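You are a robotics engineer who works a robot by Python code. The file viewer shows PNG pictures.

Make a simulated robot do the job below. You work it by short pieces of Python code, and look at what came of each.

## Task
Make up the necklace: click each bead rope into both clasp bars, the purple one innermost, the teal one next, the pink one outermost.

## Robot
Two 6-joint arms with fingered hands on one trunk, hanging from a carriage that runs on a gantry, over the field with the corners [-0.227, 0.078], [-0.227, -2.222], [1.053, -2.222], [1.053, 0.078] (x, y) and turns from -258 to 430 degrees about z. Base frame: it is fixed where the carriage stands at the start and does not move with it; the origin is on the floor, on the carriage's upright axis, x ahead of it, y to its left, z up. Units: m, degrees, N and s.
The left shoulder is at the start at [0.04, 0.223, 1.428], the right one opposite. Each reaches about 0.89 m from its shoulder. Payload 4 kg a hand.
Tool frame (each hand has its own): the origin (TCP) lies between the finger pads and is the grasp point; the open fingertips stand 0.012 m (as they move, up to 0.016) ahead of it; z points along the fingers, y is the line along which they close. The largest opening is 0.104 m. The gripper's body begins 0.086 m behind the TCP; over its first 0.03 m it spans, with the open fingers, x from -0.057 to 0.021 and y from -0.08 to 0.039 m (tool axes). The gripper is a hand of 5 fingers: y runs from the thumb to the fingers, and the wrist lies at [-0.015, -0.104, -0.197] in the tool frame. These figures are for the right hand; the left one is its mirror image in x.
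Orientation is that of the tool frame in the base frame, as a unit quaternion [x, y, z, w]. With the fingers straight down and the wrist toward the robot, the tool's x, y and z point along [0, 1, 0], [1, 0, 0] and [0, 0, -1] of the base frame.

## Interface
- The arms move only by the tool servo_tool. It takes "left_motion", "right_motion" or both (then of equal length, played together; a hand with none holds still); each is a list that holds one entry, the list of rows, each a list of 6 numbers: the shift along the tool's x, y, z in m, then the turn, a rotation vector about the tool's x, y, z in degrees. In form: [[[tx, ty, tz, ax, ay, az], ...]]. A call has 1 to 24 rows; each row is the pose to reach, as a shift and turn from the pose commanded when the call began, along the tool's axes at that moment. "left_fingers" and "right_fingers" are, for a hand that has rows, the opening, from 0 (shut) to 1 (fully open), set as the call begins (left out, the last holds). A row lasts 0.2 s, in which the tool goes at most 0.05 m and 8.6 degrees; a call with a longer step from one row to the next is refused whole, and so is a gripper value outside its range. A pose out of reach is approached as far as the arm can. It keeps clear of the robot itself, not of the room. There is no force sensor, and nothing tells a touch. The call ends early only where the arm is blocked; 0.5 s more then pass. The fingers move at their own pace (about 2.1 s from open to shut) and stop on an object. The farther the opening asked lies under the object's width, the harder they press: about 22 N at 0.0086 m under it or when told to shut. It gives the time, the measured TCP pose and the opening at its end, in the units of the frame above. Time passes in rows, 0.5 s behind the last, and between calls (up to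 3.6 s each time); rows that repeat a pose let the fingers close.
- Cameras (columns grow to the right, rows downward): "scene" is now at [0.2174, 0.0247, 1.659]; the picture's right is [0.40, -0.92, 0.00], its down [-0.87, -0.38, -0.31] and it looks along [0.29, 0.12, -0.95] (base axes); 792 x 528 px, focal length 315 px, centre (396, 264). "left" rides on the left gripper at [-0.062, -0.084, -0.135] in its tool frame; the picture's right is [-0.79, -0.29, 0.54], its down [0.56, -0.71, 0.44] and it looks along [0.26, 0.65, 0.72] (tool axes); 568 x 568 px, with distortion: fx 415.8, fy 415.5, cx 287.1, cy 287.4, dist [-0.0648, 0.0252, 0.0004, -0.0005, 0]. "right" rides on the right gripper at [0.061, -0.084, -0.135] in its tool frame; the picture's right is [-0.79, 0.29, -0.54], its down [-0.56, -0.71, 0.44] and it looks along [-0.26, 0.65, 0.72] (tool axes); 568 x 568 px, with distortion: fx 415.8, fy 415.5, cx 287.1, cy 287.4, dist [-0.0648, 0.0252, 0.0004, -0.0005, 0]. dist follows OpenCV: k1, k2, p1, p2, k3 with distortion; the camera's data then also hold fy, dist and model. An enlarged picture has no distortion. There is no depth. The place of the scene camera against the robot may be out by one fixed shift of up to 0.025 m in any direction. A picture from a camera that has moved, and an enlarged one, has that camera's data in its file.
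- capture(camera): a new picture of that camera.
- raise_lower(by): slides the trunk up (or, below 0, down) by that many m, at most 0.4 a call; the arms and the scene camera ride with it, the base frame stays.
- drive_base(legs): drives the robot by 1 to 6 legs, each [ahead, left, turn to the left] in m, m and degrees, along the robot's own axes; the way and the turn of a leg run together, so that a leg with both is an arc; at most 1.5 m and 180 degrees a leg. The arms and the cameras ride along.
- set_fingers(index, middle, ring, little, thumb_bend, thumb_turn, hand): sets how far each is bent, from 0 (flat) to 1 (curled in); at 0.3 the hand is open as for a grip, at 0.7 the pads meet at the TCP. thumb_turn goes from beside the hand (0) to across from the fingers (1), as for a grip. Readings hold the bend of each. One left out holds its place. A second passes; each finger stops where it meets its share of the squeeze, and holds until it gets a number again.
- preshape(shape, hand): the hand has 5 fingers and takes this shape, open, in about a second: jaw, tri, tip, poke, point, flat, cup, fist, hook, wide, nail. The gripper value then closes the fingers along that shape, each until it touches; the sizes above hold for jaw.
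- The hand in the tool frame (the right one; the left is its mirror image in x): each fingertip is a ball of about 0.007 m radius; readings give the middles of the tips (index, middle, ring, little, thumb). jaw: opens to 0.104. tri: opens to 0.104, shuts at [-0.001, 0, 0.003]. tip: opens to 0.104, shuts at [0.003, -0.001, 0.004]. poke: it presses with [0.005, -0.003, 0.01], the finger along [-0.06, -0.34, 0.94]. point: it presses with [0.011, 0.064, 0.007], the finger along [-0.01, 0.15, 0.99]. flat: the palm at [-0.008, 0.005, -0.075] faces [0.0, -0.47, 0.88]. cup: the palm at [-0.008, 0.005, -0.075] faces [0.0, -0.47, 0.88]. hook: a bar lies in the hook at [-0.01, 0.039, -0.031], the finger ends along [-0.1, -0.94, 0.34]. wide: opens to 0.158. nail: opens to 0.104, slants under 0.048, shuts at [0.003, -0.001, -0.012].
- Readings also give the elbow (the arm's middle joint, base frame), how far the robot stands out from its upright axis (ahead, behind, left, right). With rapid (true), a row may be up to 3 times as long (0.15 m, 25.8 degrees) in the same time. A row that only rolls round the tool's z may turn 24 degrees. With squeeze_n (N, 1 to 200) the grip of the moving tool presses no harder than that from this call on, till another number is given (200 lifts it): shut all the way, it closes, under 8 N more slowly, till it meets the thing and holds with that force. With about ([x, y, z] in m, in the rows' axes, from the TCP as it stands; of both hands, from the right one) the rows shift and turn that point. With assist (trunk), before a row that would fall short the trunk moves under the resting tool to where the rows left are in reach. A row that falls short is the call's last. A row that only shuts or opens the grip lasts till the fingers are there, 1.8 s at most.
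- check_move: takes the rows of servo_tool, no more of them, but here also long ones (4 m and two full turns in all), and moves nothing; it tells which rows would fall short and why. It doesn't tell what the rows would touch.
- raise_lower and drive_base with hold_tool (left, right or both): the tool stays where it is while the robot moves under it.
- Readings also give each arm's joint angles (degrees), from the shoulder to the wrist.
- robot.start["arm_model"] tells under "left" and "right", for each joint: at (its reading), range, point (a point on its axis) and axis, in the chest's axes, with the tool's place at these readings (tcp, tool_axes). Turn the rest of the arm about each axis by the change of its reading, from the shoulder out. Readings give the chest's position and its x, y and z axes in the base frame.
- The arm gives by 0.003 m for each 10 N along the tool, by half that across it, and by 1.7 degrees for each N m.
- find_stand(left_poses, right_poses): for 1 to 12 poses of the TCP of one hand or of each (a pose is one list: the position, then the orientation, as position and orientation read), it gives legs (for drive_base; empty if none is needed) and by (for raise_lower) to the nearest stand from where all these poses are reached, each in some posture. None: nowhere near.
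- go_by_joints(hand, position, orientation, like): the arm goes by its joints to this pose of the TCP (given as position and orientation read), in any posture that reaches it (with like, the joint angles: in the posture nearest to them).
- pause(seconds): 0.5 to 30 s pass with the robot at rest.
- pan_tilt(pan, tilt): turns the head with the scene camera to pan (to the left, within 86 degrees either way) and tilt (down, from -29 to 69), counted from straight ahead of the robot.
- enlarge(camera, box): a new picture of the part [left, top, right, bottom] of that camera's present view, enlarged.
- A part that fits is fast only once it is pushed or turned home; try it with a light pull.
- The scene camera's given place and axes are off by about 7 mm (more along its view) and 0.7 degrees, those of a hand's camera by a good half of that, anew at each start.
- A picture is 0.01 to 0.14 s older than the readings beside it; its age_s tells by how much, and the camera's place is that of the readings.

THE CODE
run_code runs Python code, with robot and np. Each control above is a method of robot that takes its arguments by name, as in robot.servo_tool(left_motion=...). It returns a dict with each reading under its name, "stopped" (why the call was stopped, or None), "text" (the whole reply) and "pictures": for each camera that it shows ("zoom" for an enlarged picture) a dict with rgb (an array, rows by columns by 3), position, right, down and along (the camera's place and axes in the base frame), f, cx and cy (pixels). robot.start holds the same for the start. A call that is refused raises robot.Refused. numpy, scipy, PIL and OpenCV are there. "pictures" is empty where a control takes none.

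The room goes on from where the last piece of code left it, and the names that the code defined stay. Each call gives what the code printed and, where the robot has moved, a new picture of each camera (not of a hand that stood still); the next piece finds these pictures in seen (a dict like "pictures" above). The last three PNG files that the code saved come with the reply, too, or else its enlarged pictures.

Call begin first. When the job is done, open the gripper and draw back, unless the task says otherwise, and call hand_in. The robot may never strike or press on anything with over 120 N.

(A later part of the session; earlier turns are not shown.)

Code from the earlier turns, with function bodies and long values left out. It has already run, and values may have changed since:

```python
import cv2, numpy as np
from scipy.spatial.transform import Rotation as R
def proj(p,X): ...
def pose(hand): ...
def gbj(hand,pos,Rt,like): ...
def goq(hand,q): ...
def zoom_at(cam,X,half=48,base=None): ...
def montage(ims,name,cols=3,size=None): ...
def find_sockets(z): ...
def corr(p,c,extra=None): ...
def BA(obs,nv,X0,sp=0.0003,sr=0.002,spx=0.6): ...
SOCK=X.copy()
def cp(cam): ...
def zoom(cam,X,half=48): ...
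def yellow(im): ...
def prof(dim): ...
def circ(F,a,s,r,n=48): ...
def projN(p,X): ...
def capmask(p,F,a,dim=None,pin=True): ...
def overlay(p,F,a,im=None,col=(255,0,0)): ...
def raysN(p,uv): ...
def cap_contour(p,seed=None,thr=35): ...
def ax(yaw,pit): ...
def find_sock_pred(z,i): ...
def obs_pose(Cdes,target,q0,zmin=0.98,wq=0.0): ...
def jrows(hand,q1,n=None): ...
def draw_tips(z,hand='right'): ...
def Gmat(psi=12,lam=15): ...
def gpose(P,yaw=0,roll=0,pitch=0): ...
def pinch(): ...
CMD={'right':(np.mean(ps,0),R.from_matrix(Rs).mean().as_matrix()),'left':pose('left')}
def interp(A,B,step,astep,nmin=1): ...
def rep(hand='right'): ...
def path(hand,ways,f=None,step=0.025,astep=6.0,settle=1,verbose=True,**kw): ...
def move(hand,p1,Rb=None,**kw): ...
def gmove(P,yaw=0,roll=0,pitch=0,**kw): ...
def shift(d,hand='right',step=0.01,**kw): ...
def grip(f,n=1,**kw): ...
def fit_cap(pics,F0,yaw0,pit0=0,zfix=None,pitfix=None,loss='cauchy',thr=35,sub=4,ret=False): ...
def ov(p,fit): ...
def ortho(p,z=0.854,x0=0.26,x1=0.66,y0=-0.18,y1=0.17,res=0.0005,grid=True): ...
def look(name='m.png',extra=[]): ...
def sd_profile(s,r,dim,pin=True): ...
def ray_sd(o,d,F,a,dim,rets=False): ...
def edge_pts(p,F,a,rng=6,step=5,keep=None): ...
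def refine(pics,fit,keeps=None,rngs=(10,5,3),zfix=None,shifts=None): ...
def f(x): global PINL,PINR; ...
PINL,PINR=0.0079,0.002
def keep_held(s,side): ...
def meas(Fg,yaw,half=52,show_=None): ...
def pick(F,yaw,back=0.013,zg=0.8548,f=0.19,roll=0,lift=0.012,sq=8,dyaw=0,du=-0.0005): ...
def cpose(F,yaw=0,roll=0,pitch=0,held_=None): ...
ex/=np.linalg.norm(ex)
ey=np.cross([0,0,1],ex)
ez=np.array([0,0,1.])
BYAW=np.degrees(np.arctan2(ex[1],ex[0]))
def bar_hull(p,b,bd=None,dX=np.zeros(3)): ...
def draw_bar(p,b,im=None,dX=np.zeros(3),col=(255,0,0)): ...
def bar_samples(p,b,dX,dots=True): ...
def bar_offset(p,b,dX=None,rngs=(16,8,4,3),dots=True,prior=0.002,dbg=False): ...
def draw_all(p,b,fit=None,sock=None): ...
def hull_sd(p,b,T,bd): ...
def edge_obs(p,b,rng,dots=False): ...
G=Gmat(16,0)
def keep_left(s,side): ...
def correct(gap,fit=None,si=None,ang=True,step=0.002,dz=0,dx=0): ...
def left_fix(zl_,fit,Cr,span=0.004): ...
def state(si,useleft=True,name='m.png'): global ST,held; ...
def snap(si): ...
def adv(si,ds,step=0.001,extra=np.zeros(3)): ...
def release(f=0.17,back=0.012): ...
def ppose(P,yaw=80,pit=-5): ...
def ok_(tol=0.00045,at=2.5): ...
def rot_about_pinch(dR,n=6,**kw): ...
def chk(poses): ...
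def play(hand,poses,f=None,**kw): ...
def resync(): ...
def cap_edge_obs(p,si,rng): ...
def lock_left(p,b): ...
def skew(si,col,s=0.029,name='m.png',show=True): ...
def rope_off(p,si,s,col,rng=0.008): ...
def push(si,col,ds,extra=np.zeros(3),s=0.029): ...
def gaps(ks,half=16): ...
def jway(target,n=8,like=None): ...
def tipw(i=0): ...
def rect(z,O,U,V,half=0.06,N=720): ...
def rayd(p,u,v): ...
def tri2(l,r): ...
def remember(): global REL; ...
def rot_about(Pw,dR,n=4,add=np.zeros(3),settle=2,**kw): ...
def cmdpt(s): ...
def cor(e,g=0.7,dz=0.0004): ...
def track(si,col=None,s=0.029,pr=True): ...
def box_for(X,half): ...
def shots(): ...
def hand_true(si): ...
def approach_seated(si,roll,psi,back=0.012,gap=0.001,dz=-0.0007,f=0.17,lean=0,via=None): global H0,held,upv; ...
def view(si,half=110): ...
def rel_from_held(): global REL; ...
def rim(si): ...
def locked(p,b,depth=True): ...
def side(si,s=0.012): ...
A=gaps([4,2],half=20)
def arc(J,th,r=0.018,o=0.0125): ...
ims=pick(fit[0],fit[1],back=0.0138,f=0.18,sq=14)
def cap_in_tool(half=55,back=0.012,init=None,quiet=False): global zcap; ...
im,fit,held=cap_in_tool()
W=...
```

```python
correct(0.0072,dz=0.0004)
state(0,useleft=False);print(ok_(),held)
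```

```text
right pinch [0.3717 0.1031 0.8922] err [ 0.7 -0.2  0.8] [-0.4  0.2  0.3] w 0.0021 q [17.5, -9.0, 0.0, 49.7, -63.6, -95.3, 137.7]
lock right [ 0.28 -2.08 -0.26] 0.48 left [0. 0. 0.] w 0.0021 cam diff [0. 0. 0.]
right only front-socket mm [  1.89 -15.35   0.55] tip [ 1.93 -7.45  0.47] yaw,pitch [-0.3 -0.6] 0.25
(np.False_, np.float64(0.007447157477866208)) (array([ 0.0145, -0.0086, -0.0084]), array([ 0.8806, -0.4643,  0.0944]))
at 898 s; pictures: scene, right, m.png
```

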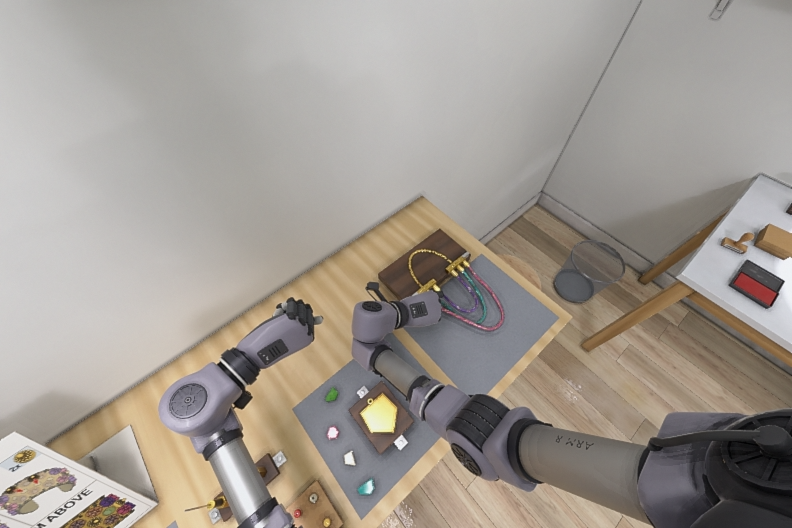

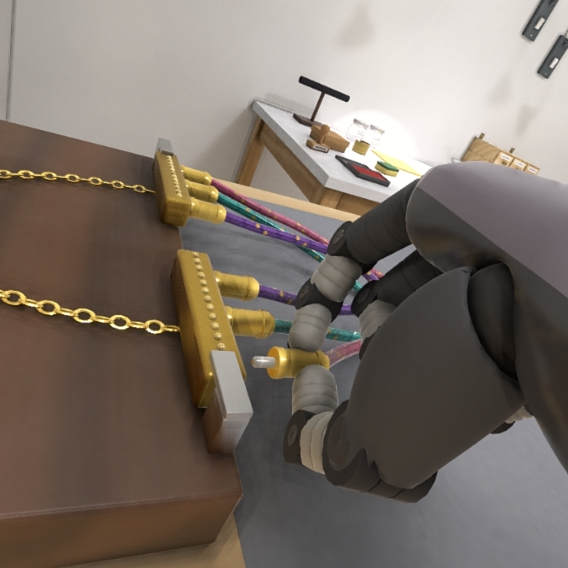

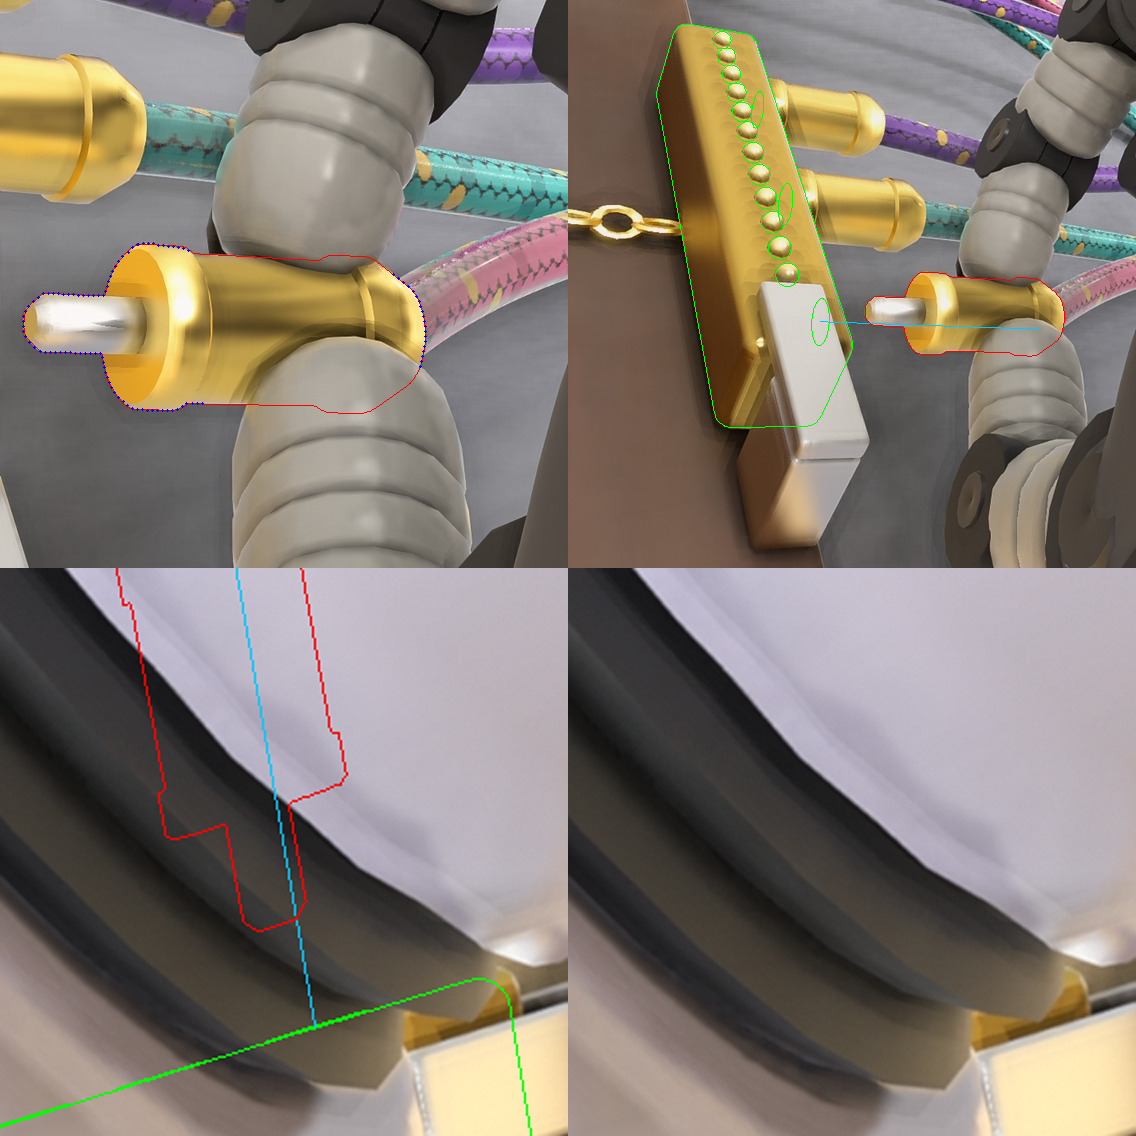

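```python
remember();upv=np.cross(-CMD['right'][1]@np.cross(held[1],np.cross([0,0,1],held[1])),np.zeros(3))
upv=-CMD['right'][1][:,2];upv=upv-ey*(upv@ey);upv/=np.linalg.norm(upv);print(upv)
rot_about(cmdpt(PINL),R.from_rotvec(upv*np.radians(5)).as_matrix(),n=4,add=-ex*0.0014+ey*0.004,settle=3)
e,I0=track(0)
def cort(e,g=0.6,dz=0.0004): return -ex*e[0][0]*g+ez*(dz-e[0][2])*g
shift(ey*(-e[0][1]-0.0016)+cort(e),step=0.001,settle=3);e,I1=track(0)
montage([I0,I1],'m.png',2)
```

```text
[-0.4388  0.0018  0.8986]
right pinch [0.3715 0.1076 0.8929] err [0.2 0.1 0.6] [0.2 0.3 0.2] w 0.0022 q [16.4, -9.0, 0.0, 51.3, -65.3, -92.8, 133.4]
   rigid tip [ 0.38 -3.08  0.4 ] pinch pt [  1.87 -23.71   1.19] lock res 0.27 
right pinch [0.371  0.1079 0.8919] err [-0.1 -1.1 -0.4] [0.1 0.2 0.2] w 0.0022 q [16.7, -8.9, 0.0, 50.9, -65.2, -92.8, 133.5]
   rigid tip [ 0.44 -2.28  0.2 ] pinch pt [  1.92 -22.91   1.03] lock res 0.31
at 901 s; pictures: scene, right, m.png
```

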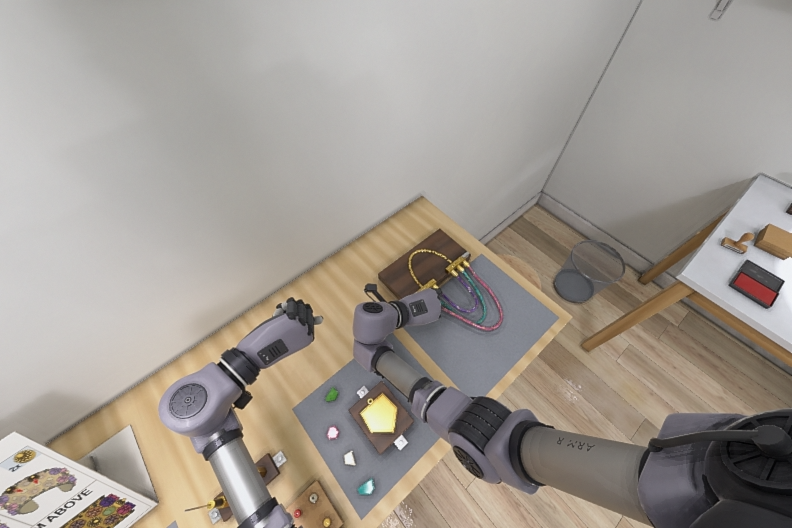

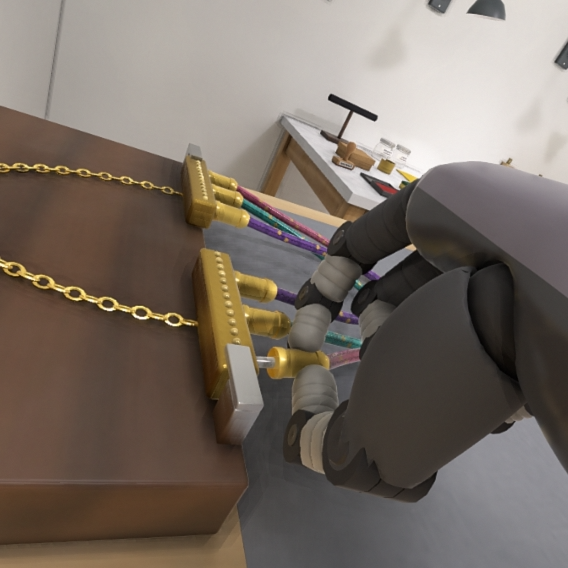

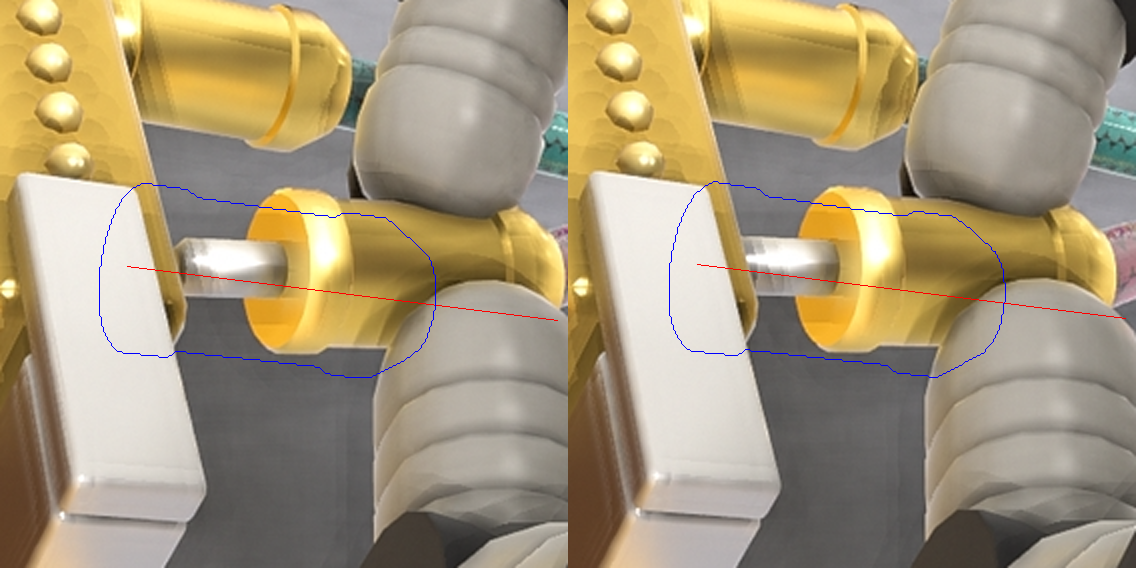

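```python
shift(ey*0.0026+cort(e),step=0.001,settle=2);e,I0=track(0)
shift(ey*0.0022+cort(e),step=0.001,settle=2);e,I1=track(0)
montage([I0,I1],'m.png',2)
```

```text
right pinch [0.3703 0.1111 0.8924] err [-0.5 -0.5  0. ] [0.1 0.2 0.2] w 0.002 q [17.2, -9.0, 0.0, 50.3, -65.2, -92.8, 133.7]
   rigid tip [-0.32  0.41  0.86] pinch pt [  1.17 -20.22   1.69] lock res 0.29 
right pinch [0.3709 0.1131 0.8912] err [-0.1 -0.7 -0.9] [0.2 0.3 0.2] w 0.0022 q [17.6, -9.0, 0.0, 49.7, -65.1, -92.8, 133.9]
   rigid tip [-0.35  2.11  0.34] pinch pt [  1.14 -18.52   1.13] lock res 0.47
at 903 s; pictures: scene, right, m.png
```

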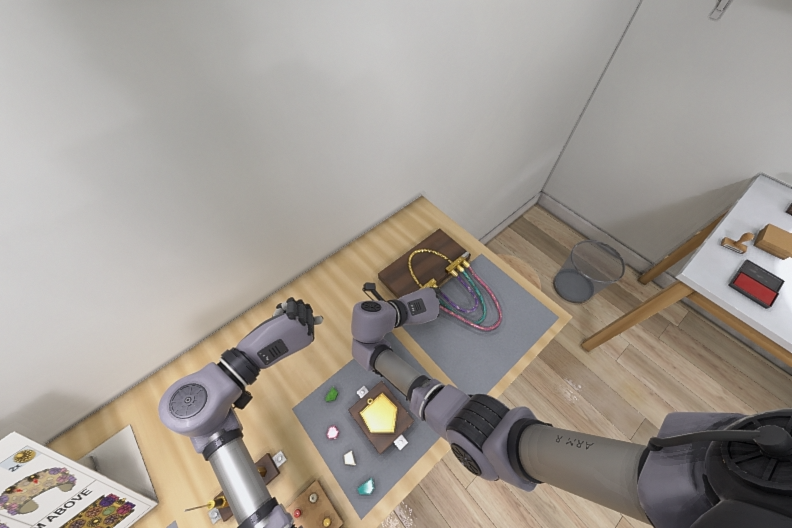

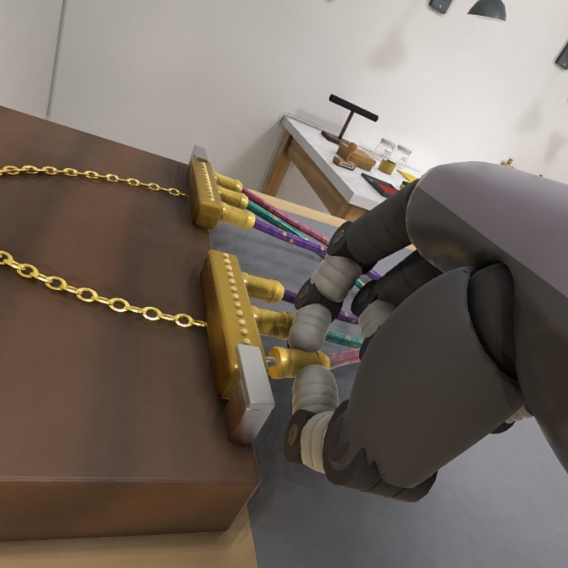

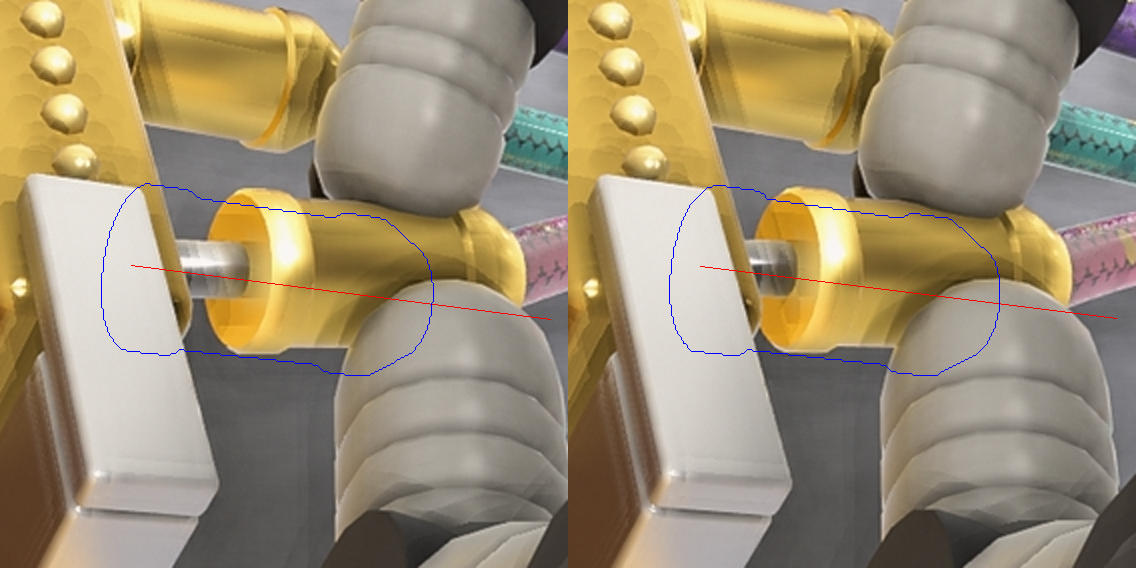

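```python
shift(-ex*0.0012-ez*0.0004+ey*0.0011,step=0.0008,settle=2);e,I0=track(0)
def cor2(e,tx,tz,g=0.6): return ex*(tx-e[1][0])*g+ez*(tz-e[1][2])*g
rot_about(cmdpt(-0.0128),R.from_rotvec(upv*np.radians(5)).as_matrix(),n=5,add=ey*0.0005+cor2(e,-0.0005,0.0007));e,I1=track(0)
rot_about(cmdpt(-0.0128),R.from_rotvec(upv*np.radians(4)).as_matrix(),n=4,add=ey*0.0008+cor2(e,-0.001,0.0007));e,I2=track(0)
montage([I0,I1,I2],'m.png',3)
```

```text
right pinch [0.3701 0.1134 0.8915] err [ 0.3 -1.5 -0.2] [0.2 0.3 0.2] w 0.0021 q [17.7, -9.1, 0.0, 49.4, -65.2, -92.8, 134.1]
   rigid tip [-1.34  2.65  0.35] pinch pt [  0.15 -17.98   1.14] lock res 0.36 
right pinch [0.3699 0.1139 0.8905] err [ 0.4 -1.7 -0.9] [-0.2 -0.   0.2] w 0.0025 q [16.2, -9.1, 0.0, 51.0, -67.3, -90.4, 129.7]
   rigid tip [-3.24  2.52 -1.07] pinch pt [ -0.15 -17.88   0.64] lock res 0.47 
right pinch [0.37   0.1144 0.8908] err [ 1.  -2.2 -0.7] [-0.  -0.4 -0.1] w 0.0027 q [15.0, -9.0, 0.0, 52.6, -68.6, -88.6, 126.2]
   rigid tip [-3.8   2.92 -1.46] pinch pt [  0.45 -17.21   0.84] lock res 0.5
at 907 s; pictures: scene, right, m.png
```

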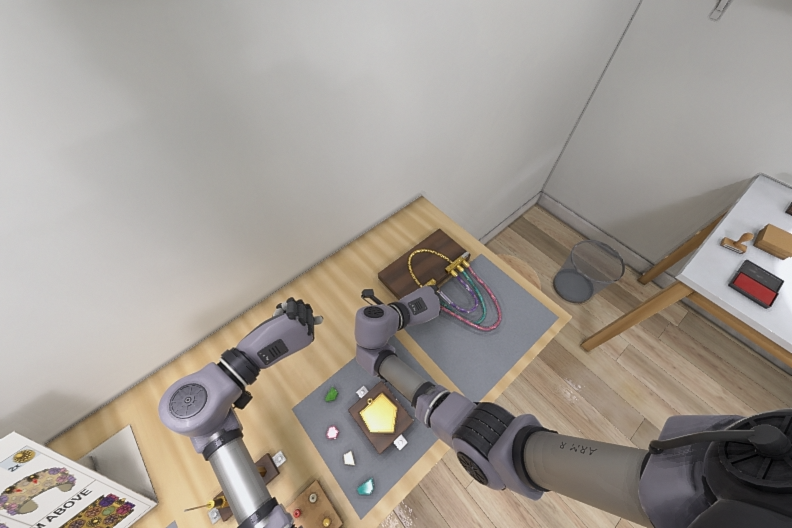

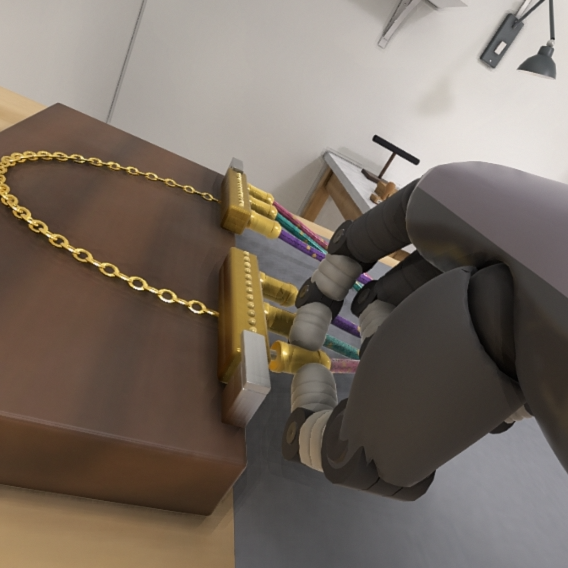

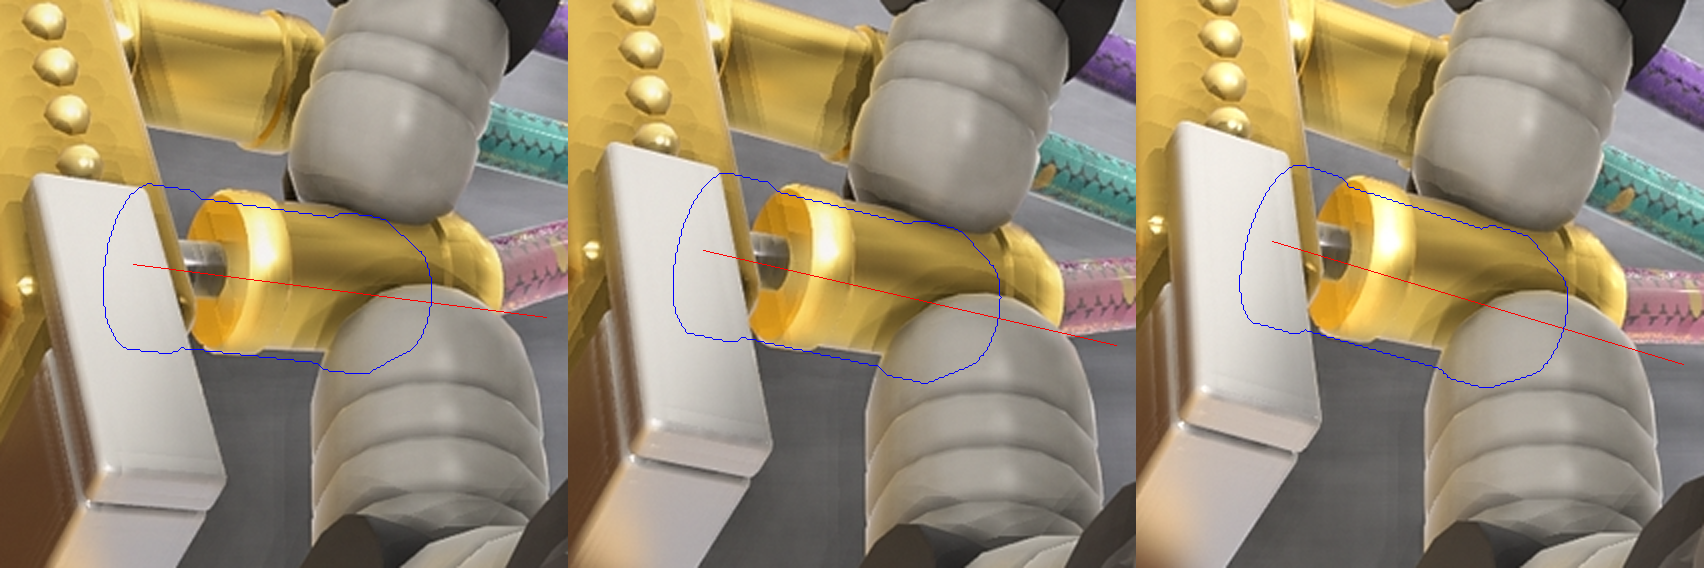

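```python
shift(-ex*0.0023-ez*0.0004,step=0.0008,settle=2);e,I0=track(0,'pink',s=0.03)
shift(ey*0.0015+cor2(e,-0.0018,0.0003),step=0.001,settle=2);e,I1=track(0,'pink',s=0.03)
shift(ey*0.0015+cor2(e,-0.0018,0.0003),step=0.001,settle=2);e,I2=track(0,'pink',s=0.029)
montage([I0,I1,I2],'m.png',3)
```

```text
right pinch [0.3688 0.1156 0.8913] err [ 2.1 -1.   0.2] [-0.  -0.4 -0.1] w 0.0031 q [15.2, -9.2, 0.0, 52.2, -68.7, -88.7, 126.5]
   rigid tip [-5.96  2.64 -1.64] pinch pt [ -1.73 -17.5    0.66] lock res 0.4 rope off 1.73 w 4.8 n [0.61 0.79]
right pinch [0.3686 0.1156 0.8913] err [ 2.1 -2.5  0.4] [ 0.  -0.5 -0. ] w 0.0033 q [15.2, -9.2, 0.0, 52.2, -68.7, -88.7, 126.5]
   rigid tip [-5.76  2.87 -1.5 ] pinch pt [ -1.51 -17.26   0.79] lock res 0.38 rope off 1.73 w 4.8 n [0.61 0.79]
right pinch [0.3677 0.1151 0.8907] err [ 1.3 -4.5  0.1] [-0.  -0.4 -0.1] w 0.0033 q [15.5, -9.2, 0.0, 51.8, -68.7, -88.7, 126.6]
   rigid tip [-5.97  3.89 -1.77] pinch pt [ -1.74 -16.24   0.52] lock res 0.28 rope off 0.90 w 3.6 n [0.61 0.79]
at 910 s; pictures: scene, m.png
```

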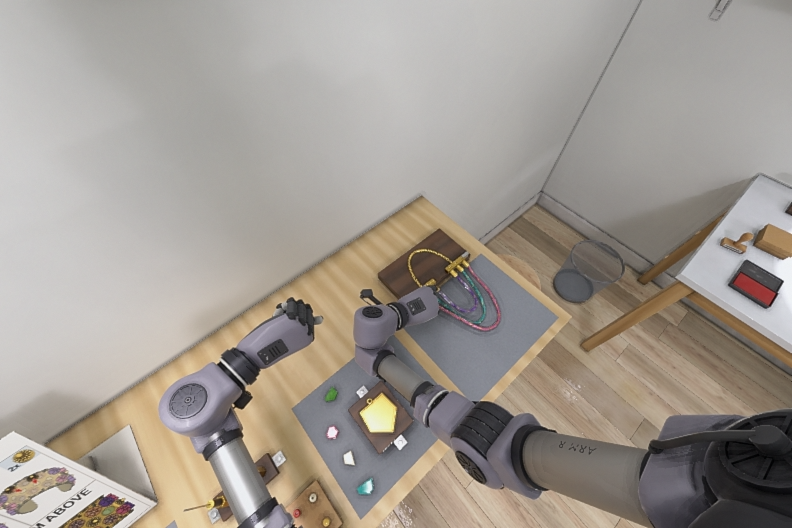

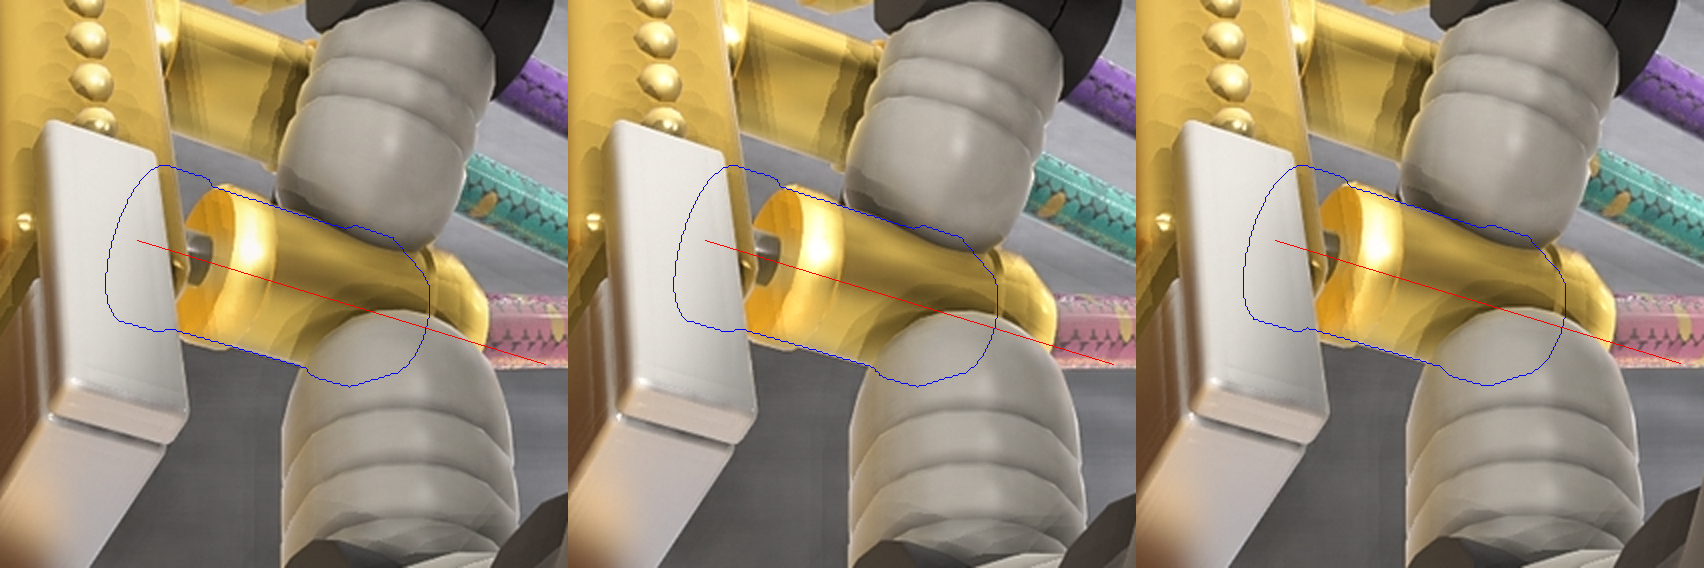

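```python
dv=np.array([0.79,0,-0.61])
shift(-dv*0.0014-ey*0.0005,step=0.0007,settle=2);e,I0=track(0,'pink',s=0.029)
montage([I0,view(0,150)],'m.png',2)
```

```text
right pinch [0.3677 0.1176 0.8918] err [ 2.5 -1.5  0.4] [ 0.  -0.5 -0. ] w 0.0032 q [15.5, -9.3, 0.0, 51.8, -68.8, -88.8, 126.6]
   rigid tip [-6.53  4.76 -1.01] pinch pt [ -2.28 -15.37   1.28] lock res 0.29 rope off 3.60 w 0.6 n [0.61 0.79]
at 911 s; pictures: scene, m.png
```

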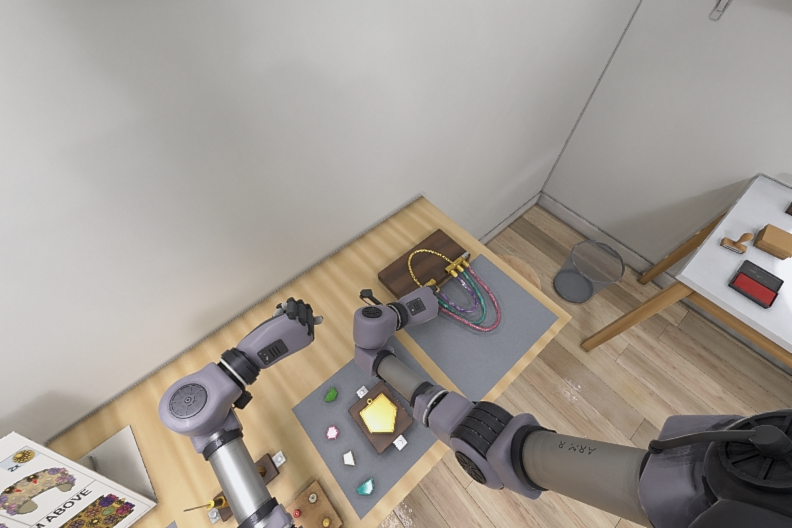

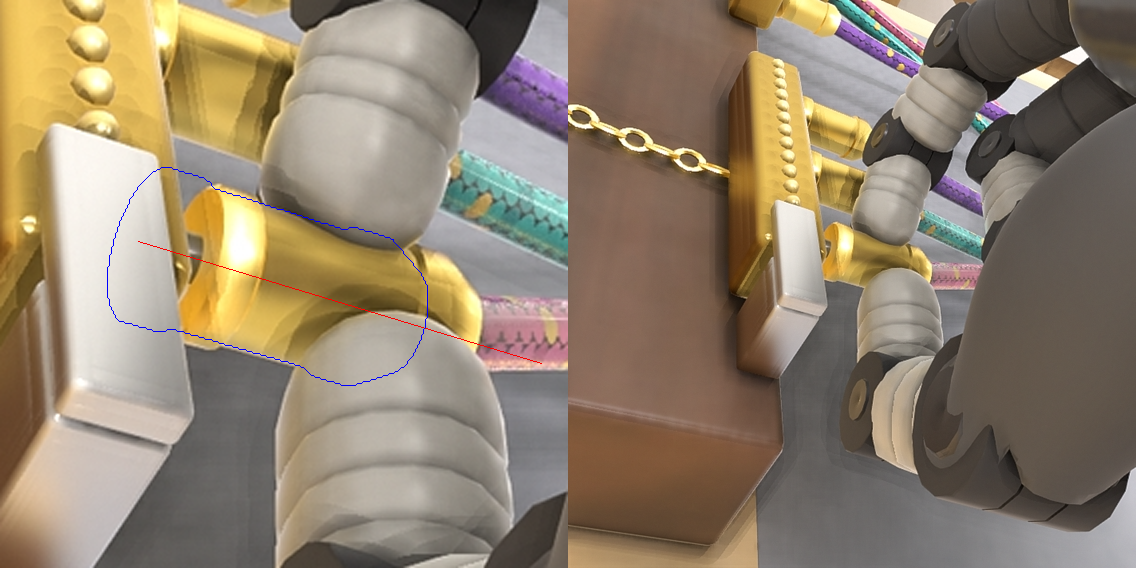

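```python
shift(ey*0.0015,step=0.0008,settle=2);e,I0=track(0,'pink',s=0.029)
shift(dv*0.0012,step=0.0006,settle=2);e,I1=track(0,'pink',s=0.029)
shift(dv*0.0012,step=0.0006,settle=2);e,I2=track(0,'pink',s=0.029)
montage([I0,I1,I2],'m.png',3)
```

```text
right pinch [0.3677 0.118  0.892 ] err [ 2.4 -2.6  0.6] [-0.  -0.4 -0.1] w 0.0032 q [15.6, -9.3, 0.0, 51.7, -68.8, -88.8, 126.6]
   rigid tip [-6.73  4.96 -1.06] pinch pt [ -2.51 -15.18   1.23] lock res 0.29 rope off 3.79 w 0.4 n [0.61 0.79]
right pinch [0.3673 0.1176 0.8926] err [ 1.1 -3.   1.9] [ 0.  -0.5 -0. ] w 0.0032 q [15.8, -9.2, 0.0, 51.4, -68.7, -88.7, 126.7]
   rigid tip [-6.08  6.04 -1.36] pinch pt [ -1.83 -14.09   0.92] lock res 0.28 rope off 1.58 w 5.0 n [0.61 0.79]
right pinch [0.3675 0.1176 0.8922] err [ 0.4 -3.   2.2] [ 0.  -0.5 -0. ] w 0.0032 q [15.8, -9.2, 0.0, 51.3, -68.7, -88.7, 126.8]
   rigid tip [-6.15  6.16 -1.65] pinch pt [ -1.9  -13.96   0.63] lock res 0.44 rope off 1.20 w 4.8 n [0.61 0.79]
at 914 s; pictures: scene, m.png
```

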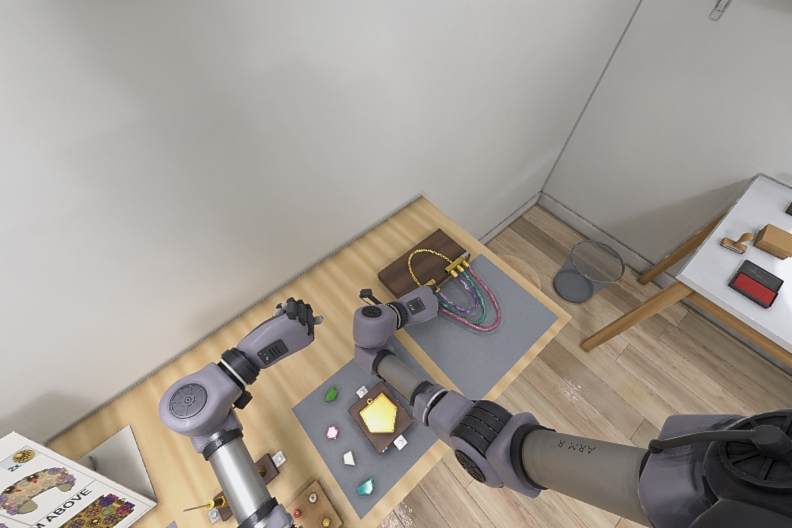

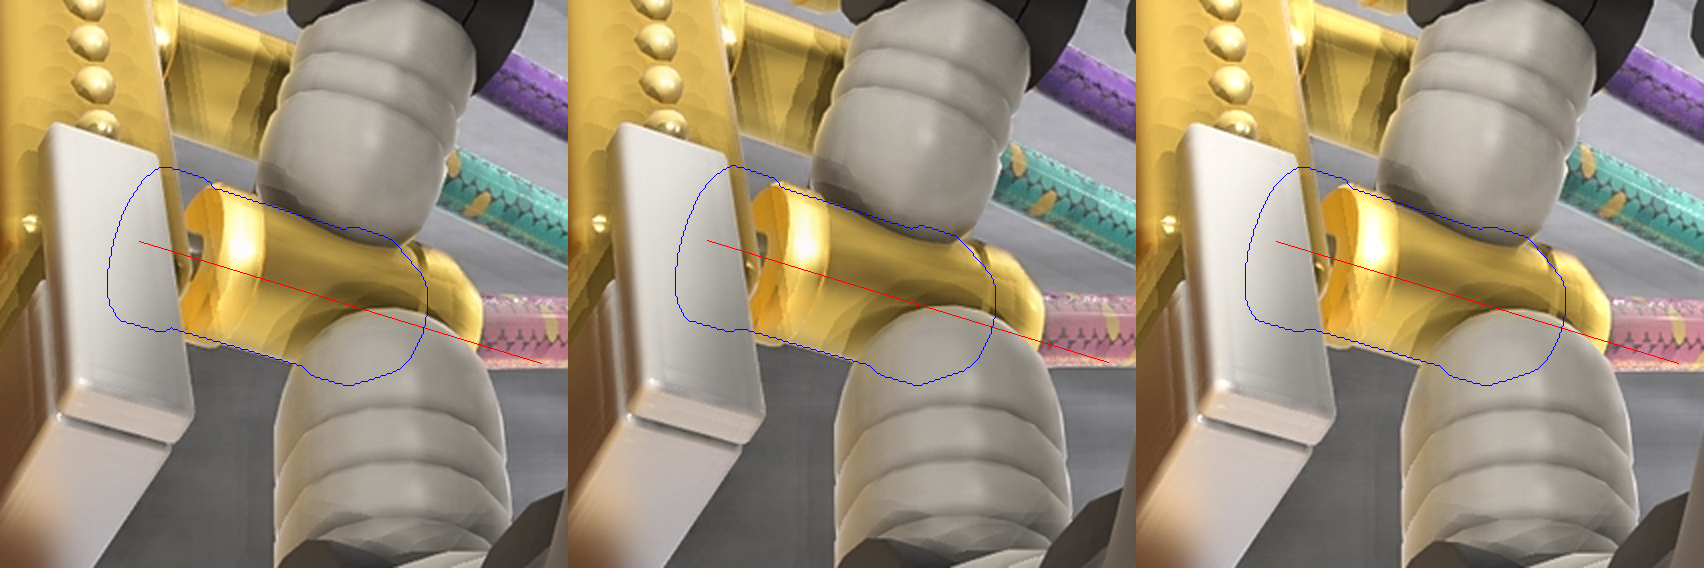

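```python
grip(0.0,3,squeeze_n=19)
shift(ey*0.0015-dv*0.0009,step=0.0008,settle=2);e,I0=track(0,'pink',s=0.029)
shift(ey*0.0013,step=0.0008,settle=2);e,I1=track(0,'pink',s=0.029)
montage([I0,I1,view(0,120)],'m.png',3)
```

```text
right pinch [0.3676 0.1177 0.8922] err [ 0.5 -2.9  2.2] [ 0.  -0.5 -0. ] w 0.0033 q [15.8, -9.2, 0.0, 51.3, -68.7, -88.7, 126.8]
  tips [[6.9, 8.4, -11.8], [-2.2, -9.8, -14.5]]
right pinch [0.3692 0.119  0.8915] err [ 2.7 -3.1  1. ] [-0.1 -0.3  0. ] w 0.0033 q [15.9, -9.1, 0.0, 51.3, -68.6, -88.6, 126.7]
   rigid tip [-5.66  6.27 -1.72] pinch pt [ -1.38 -13.85   0.61] lock res 0.34 rope off 2.21 w 4.7 n [0.61 0.79]
right pinch [0.3681 0.1205 0.8905] err [ 1.6 -2.9 -0. ] [-0.  -0.4  0. ] w 0.0027 q [16.4, -9.1, 0.0, 50.5, -68.6, -88.6, 127.0]
   rigid tip [-5.69  9.37 -1.65] pinch pt [ -1.41 -10.75   0.66] lock res 0.43 rope off 2.78 w 4.5 n [0.61 0.79]
at 916 s; pictures: scene, right, m.png
```

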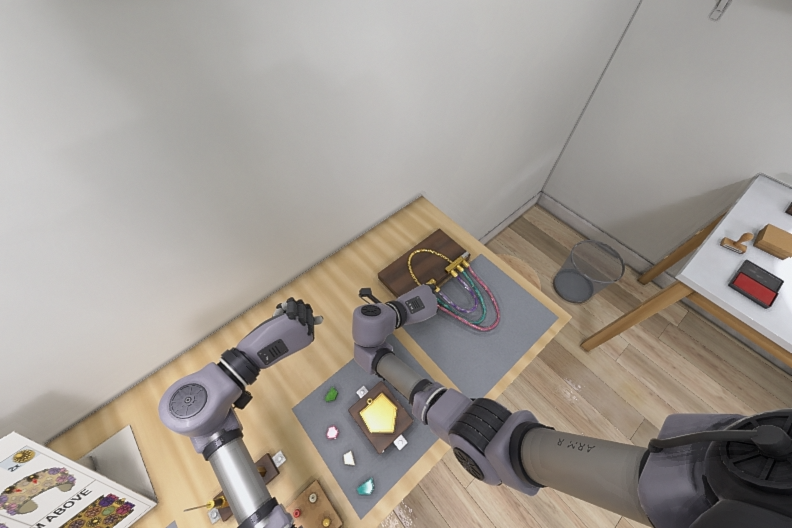

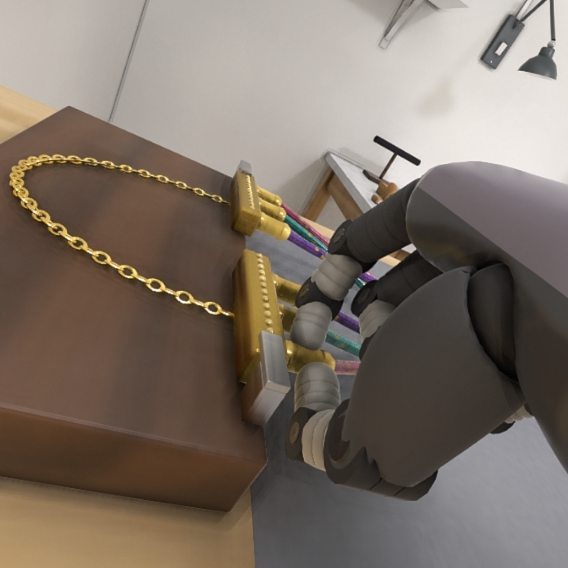

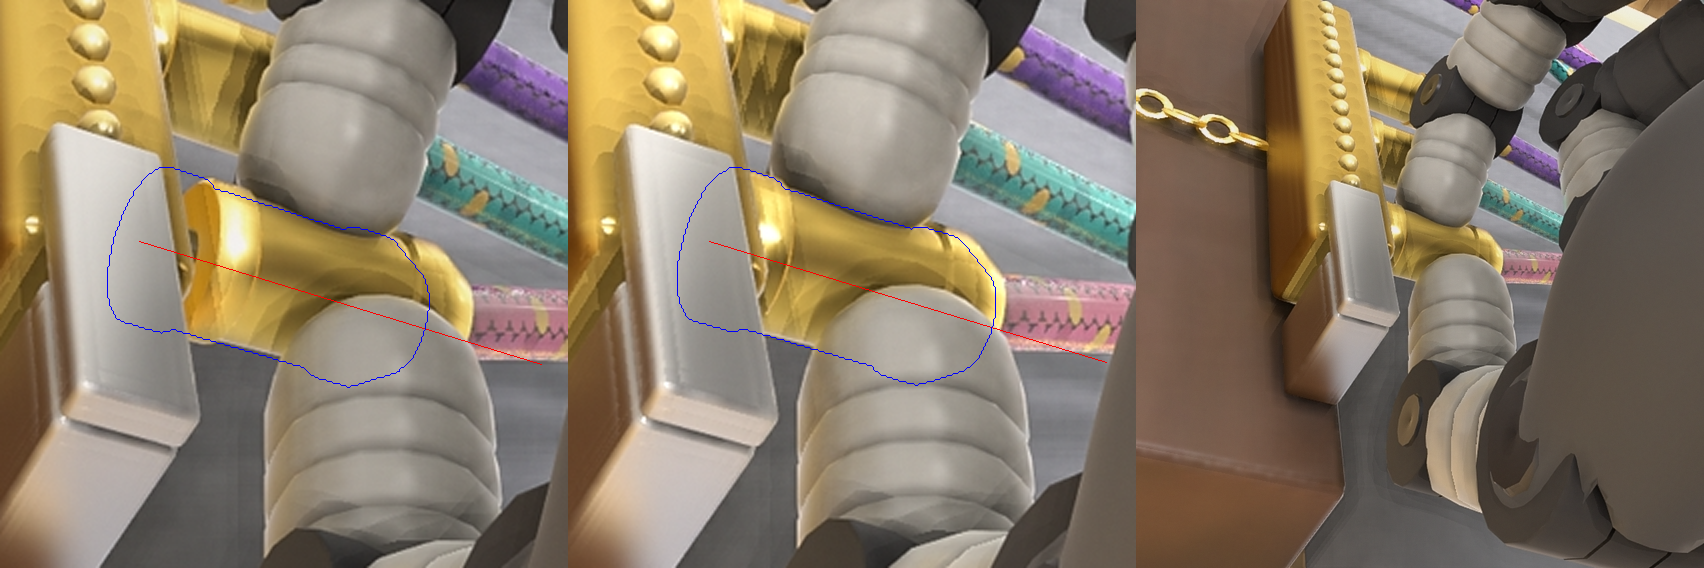

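```python
shift(ey*0.0014-ex*0.0005-ez*0.0002,step=0.0008,settle=2);e,I0=track(0,'pink',s=0.029);r0=rim(0)
shift(ey*0.0013-ex*0.0002,step=0.0008,settle=2);e,I1=track(0,'pink',s=0.029);r1=rim(0)
montage([I0,I1,r0,r1],'m.png',2)
```

```text
right pinch [0.3681 0.1226 0.8904] err [ 2.1 -2.2  0.1] [-0.1 -0.3 -0.1] w 0.0027 q [16.7, -9.1, 0.0, 49.9, -68.5, -88.6, 127.2]
   rigid tip [-5.89  9.98 -2.59] pinch pt [ -1.66 -10.15  -0.27] lock res 0.45 rope off 2.44 w 4.6 n [0.61 0.79]
right pinch [0.368  0.1227 0.8902] err [ 2.1 -3.4 -0.1] [-0.1 -0.3 -0.1] w 0.0032 q [16.8, -9.1, 0.0, 49.8, -68.5, -88.6, 127.3]
   rigid tip [-5.89 10.12 -2.77] pinch pt [ -1.67 -10.01  -0.46] lock res 0.49 rope off 2.40 w 4.5 n [0.61 0.8 ]
at 918 s; pictures: scene, m.png
```

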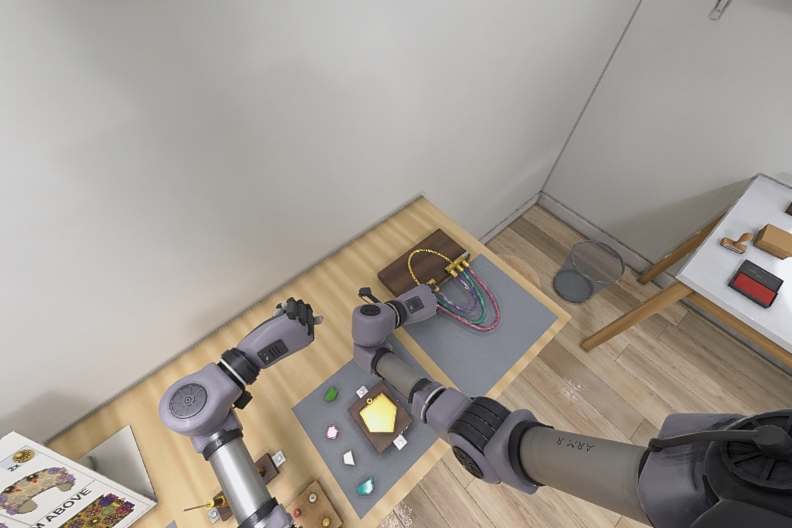

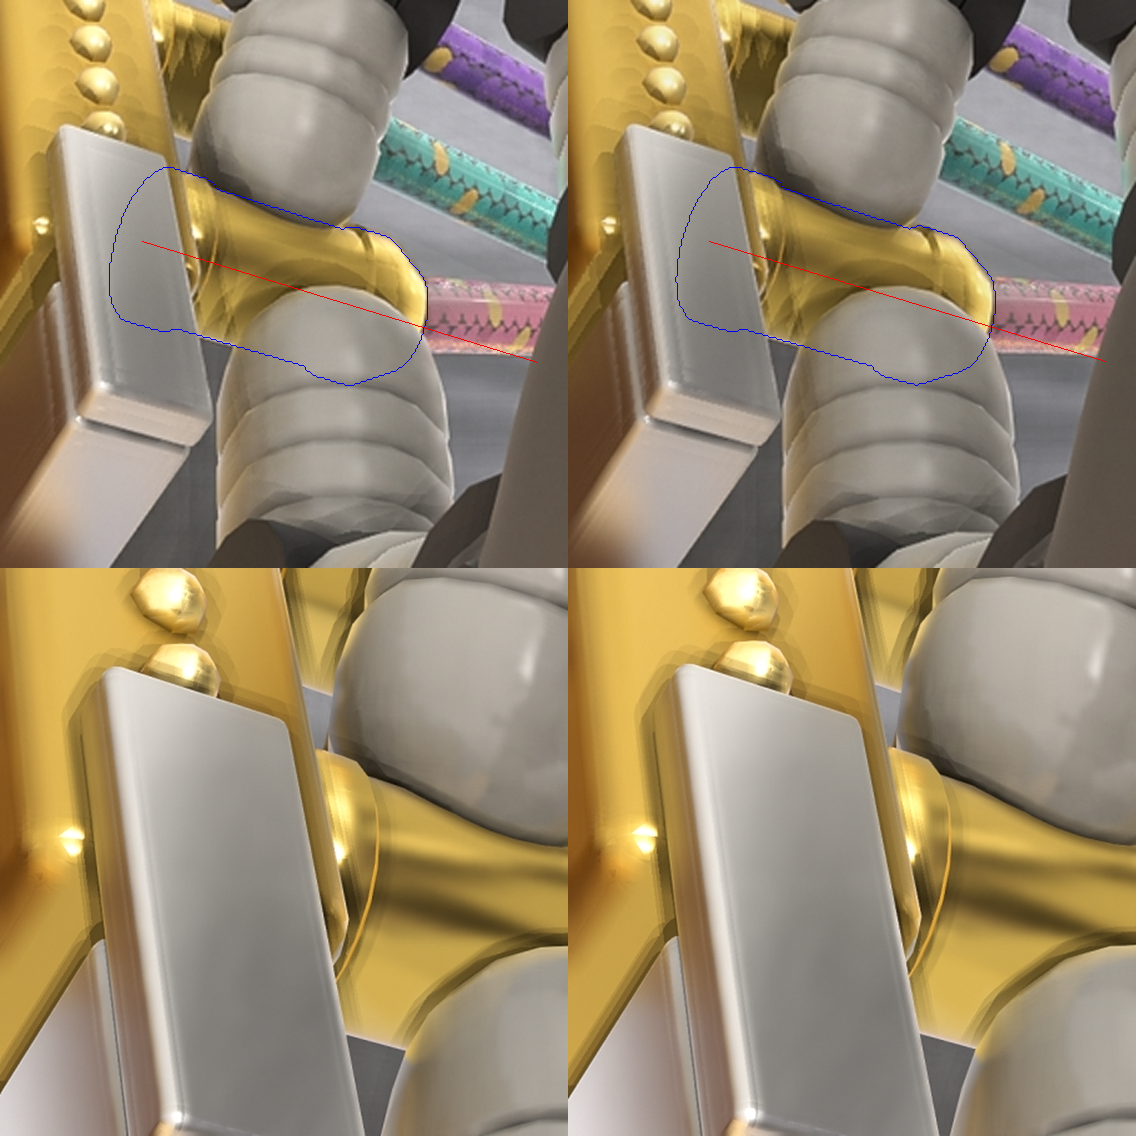

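```python
shift(-ey*0.0035+ex*0.0007+ez*0.0003,step=0.0012,settle=2);e,I0=track(0,'pink',s=0.029)
shift(-ey*0.002+ex*0.0003,step=0.001,settle=2);e,I1=track(0,'pink',s=0.029)
shift(ey*0.0025,step=0.001,settle=1)
grip(0.15,5)
up=-CMD['right'][1][:,2];p=CMD['right'][0]
path('right',[(p-ey*0.001+up*0.005,None),(p-ey*0.008+up*0.03,None),(p-ey*0.025+up*0.03+ez*0.035,None)],step=0.005)
path('right',[gpose((0.45,0.03,0.96),0,5),gpose((0.58,0.03,0.96),10,15)],step=0.015,settle=2)
SEATED=[0,1,2,3,4,5]
A=gaps([4,1],half=24);montage([I0,I1]+A,'n.png',2);look()
```

```text
right pinch [0.3677 0.1223 0.8909] err [ 1.2 -0.3  0.3] [-0.  -0.2  0. ] w 0.0033 q [16.4, -9.1, 0.0, 50.5, -68.5, -88.6, 127.0]
   rigid tip [-6.23  9.81 -1.53] pinch pt [ -1.94 -10.31   0.76] lock res 0.29 rope off 2.36 w 4.6 n [0.61 0.79]
right pinch [0.3677 0.121  0.8924] err [0.9 0.4 1.8] [-0.  -0.2  0. ] w 0.0029 q [16.1, -9.2, 0.0, 51.0, -68.6, -88.6, 126.8]
   rigid tip [-6.49  9.2  -0.63] pinch pt [ -2.2  -10.92   1.66] lock res 0.29 rope off 2.10 w 3.9 n [0.61 0.79]
right pinch [0.3677 0.1212 0.8921] err [ 0.9 -1.9  1.5] [-0.1 -0.3  0. ] w 0.0029 q [16.3, -9.2, 0.0, 50.6, -68.6, -88.6, 126.9]
right pinch [0.3662 0.1229 0.8888] err [-0.6 -0.2 -1.8] [-0.1 -0.1  0. ] w 0.0166 q [16.6, -9.2, 0.0, 50.1, -68.5, -88.4, 127.0]
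  tips [[6.9, 14.0, -13.3], [-1.2, -15.9, -13.5]]
Traceback (most recent call last):
  File "code186", line 6, in <module>
    path('right',[(p-ey*0.001+up*0.005,None),(p-ey*0.008+up*0.03,None),(p-ey*0.025+up*0.03+ez*0.035,None)],step=0.005)
    ~~~~^^^^^^^^^^^^^^^^^^^^^^^^^^^^^^^^^^^^^^^^^^^^^^^^^^^^^^^^^^^^^^^^^^^^^^^^^^^^^^^^^^^^^^^^^^^^^^^^^^^^^^^^^^^^^^
  File "code31", line 33, in path
    r=play(hand,P+[P[-1]]*settle,f,**kw)
  File "code88", line 12, in play
    CMD[hand]=(p,Rt);raise RuntimeError('move ended early: '+str(r['stopped'])+' | '+r['text'][-400:])
                     ^^^^^^^^^^^^^^^^^^^^^^^^^^^^^^^^^^^^^^^^^^^^^^^^^^^^^^^^^^^^^^^^^^^^^^^^^^^^^^^^^
RuntimeError: move ended early: None | would meet the robot's body; short by 0.007 m and 0.0 degrees)
right joints allow a turn about the tool's z of: [50.0, -250.0]
trunk travel left (down, up): [-0.681, 0.119]
robot x, y, heading: [0.027, -0.3462, 89.7]
stands out: [0.547, 0.094, 0.288, 0.369]
chest position: [0.0276, -0.3432, 1.4281]
chest axes: [[0.0053, 1.0, 0.0], [-1.0, 0.0053, 0.0], [0.0, 0.0, 1.0]]
head pan, tilt: [-40.0, 58.0]
at 925 s; pictures: scene, right, 1784_zoom.png, 1787_zoom.png
```

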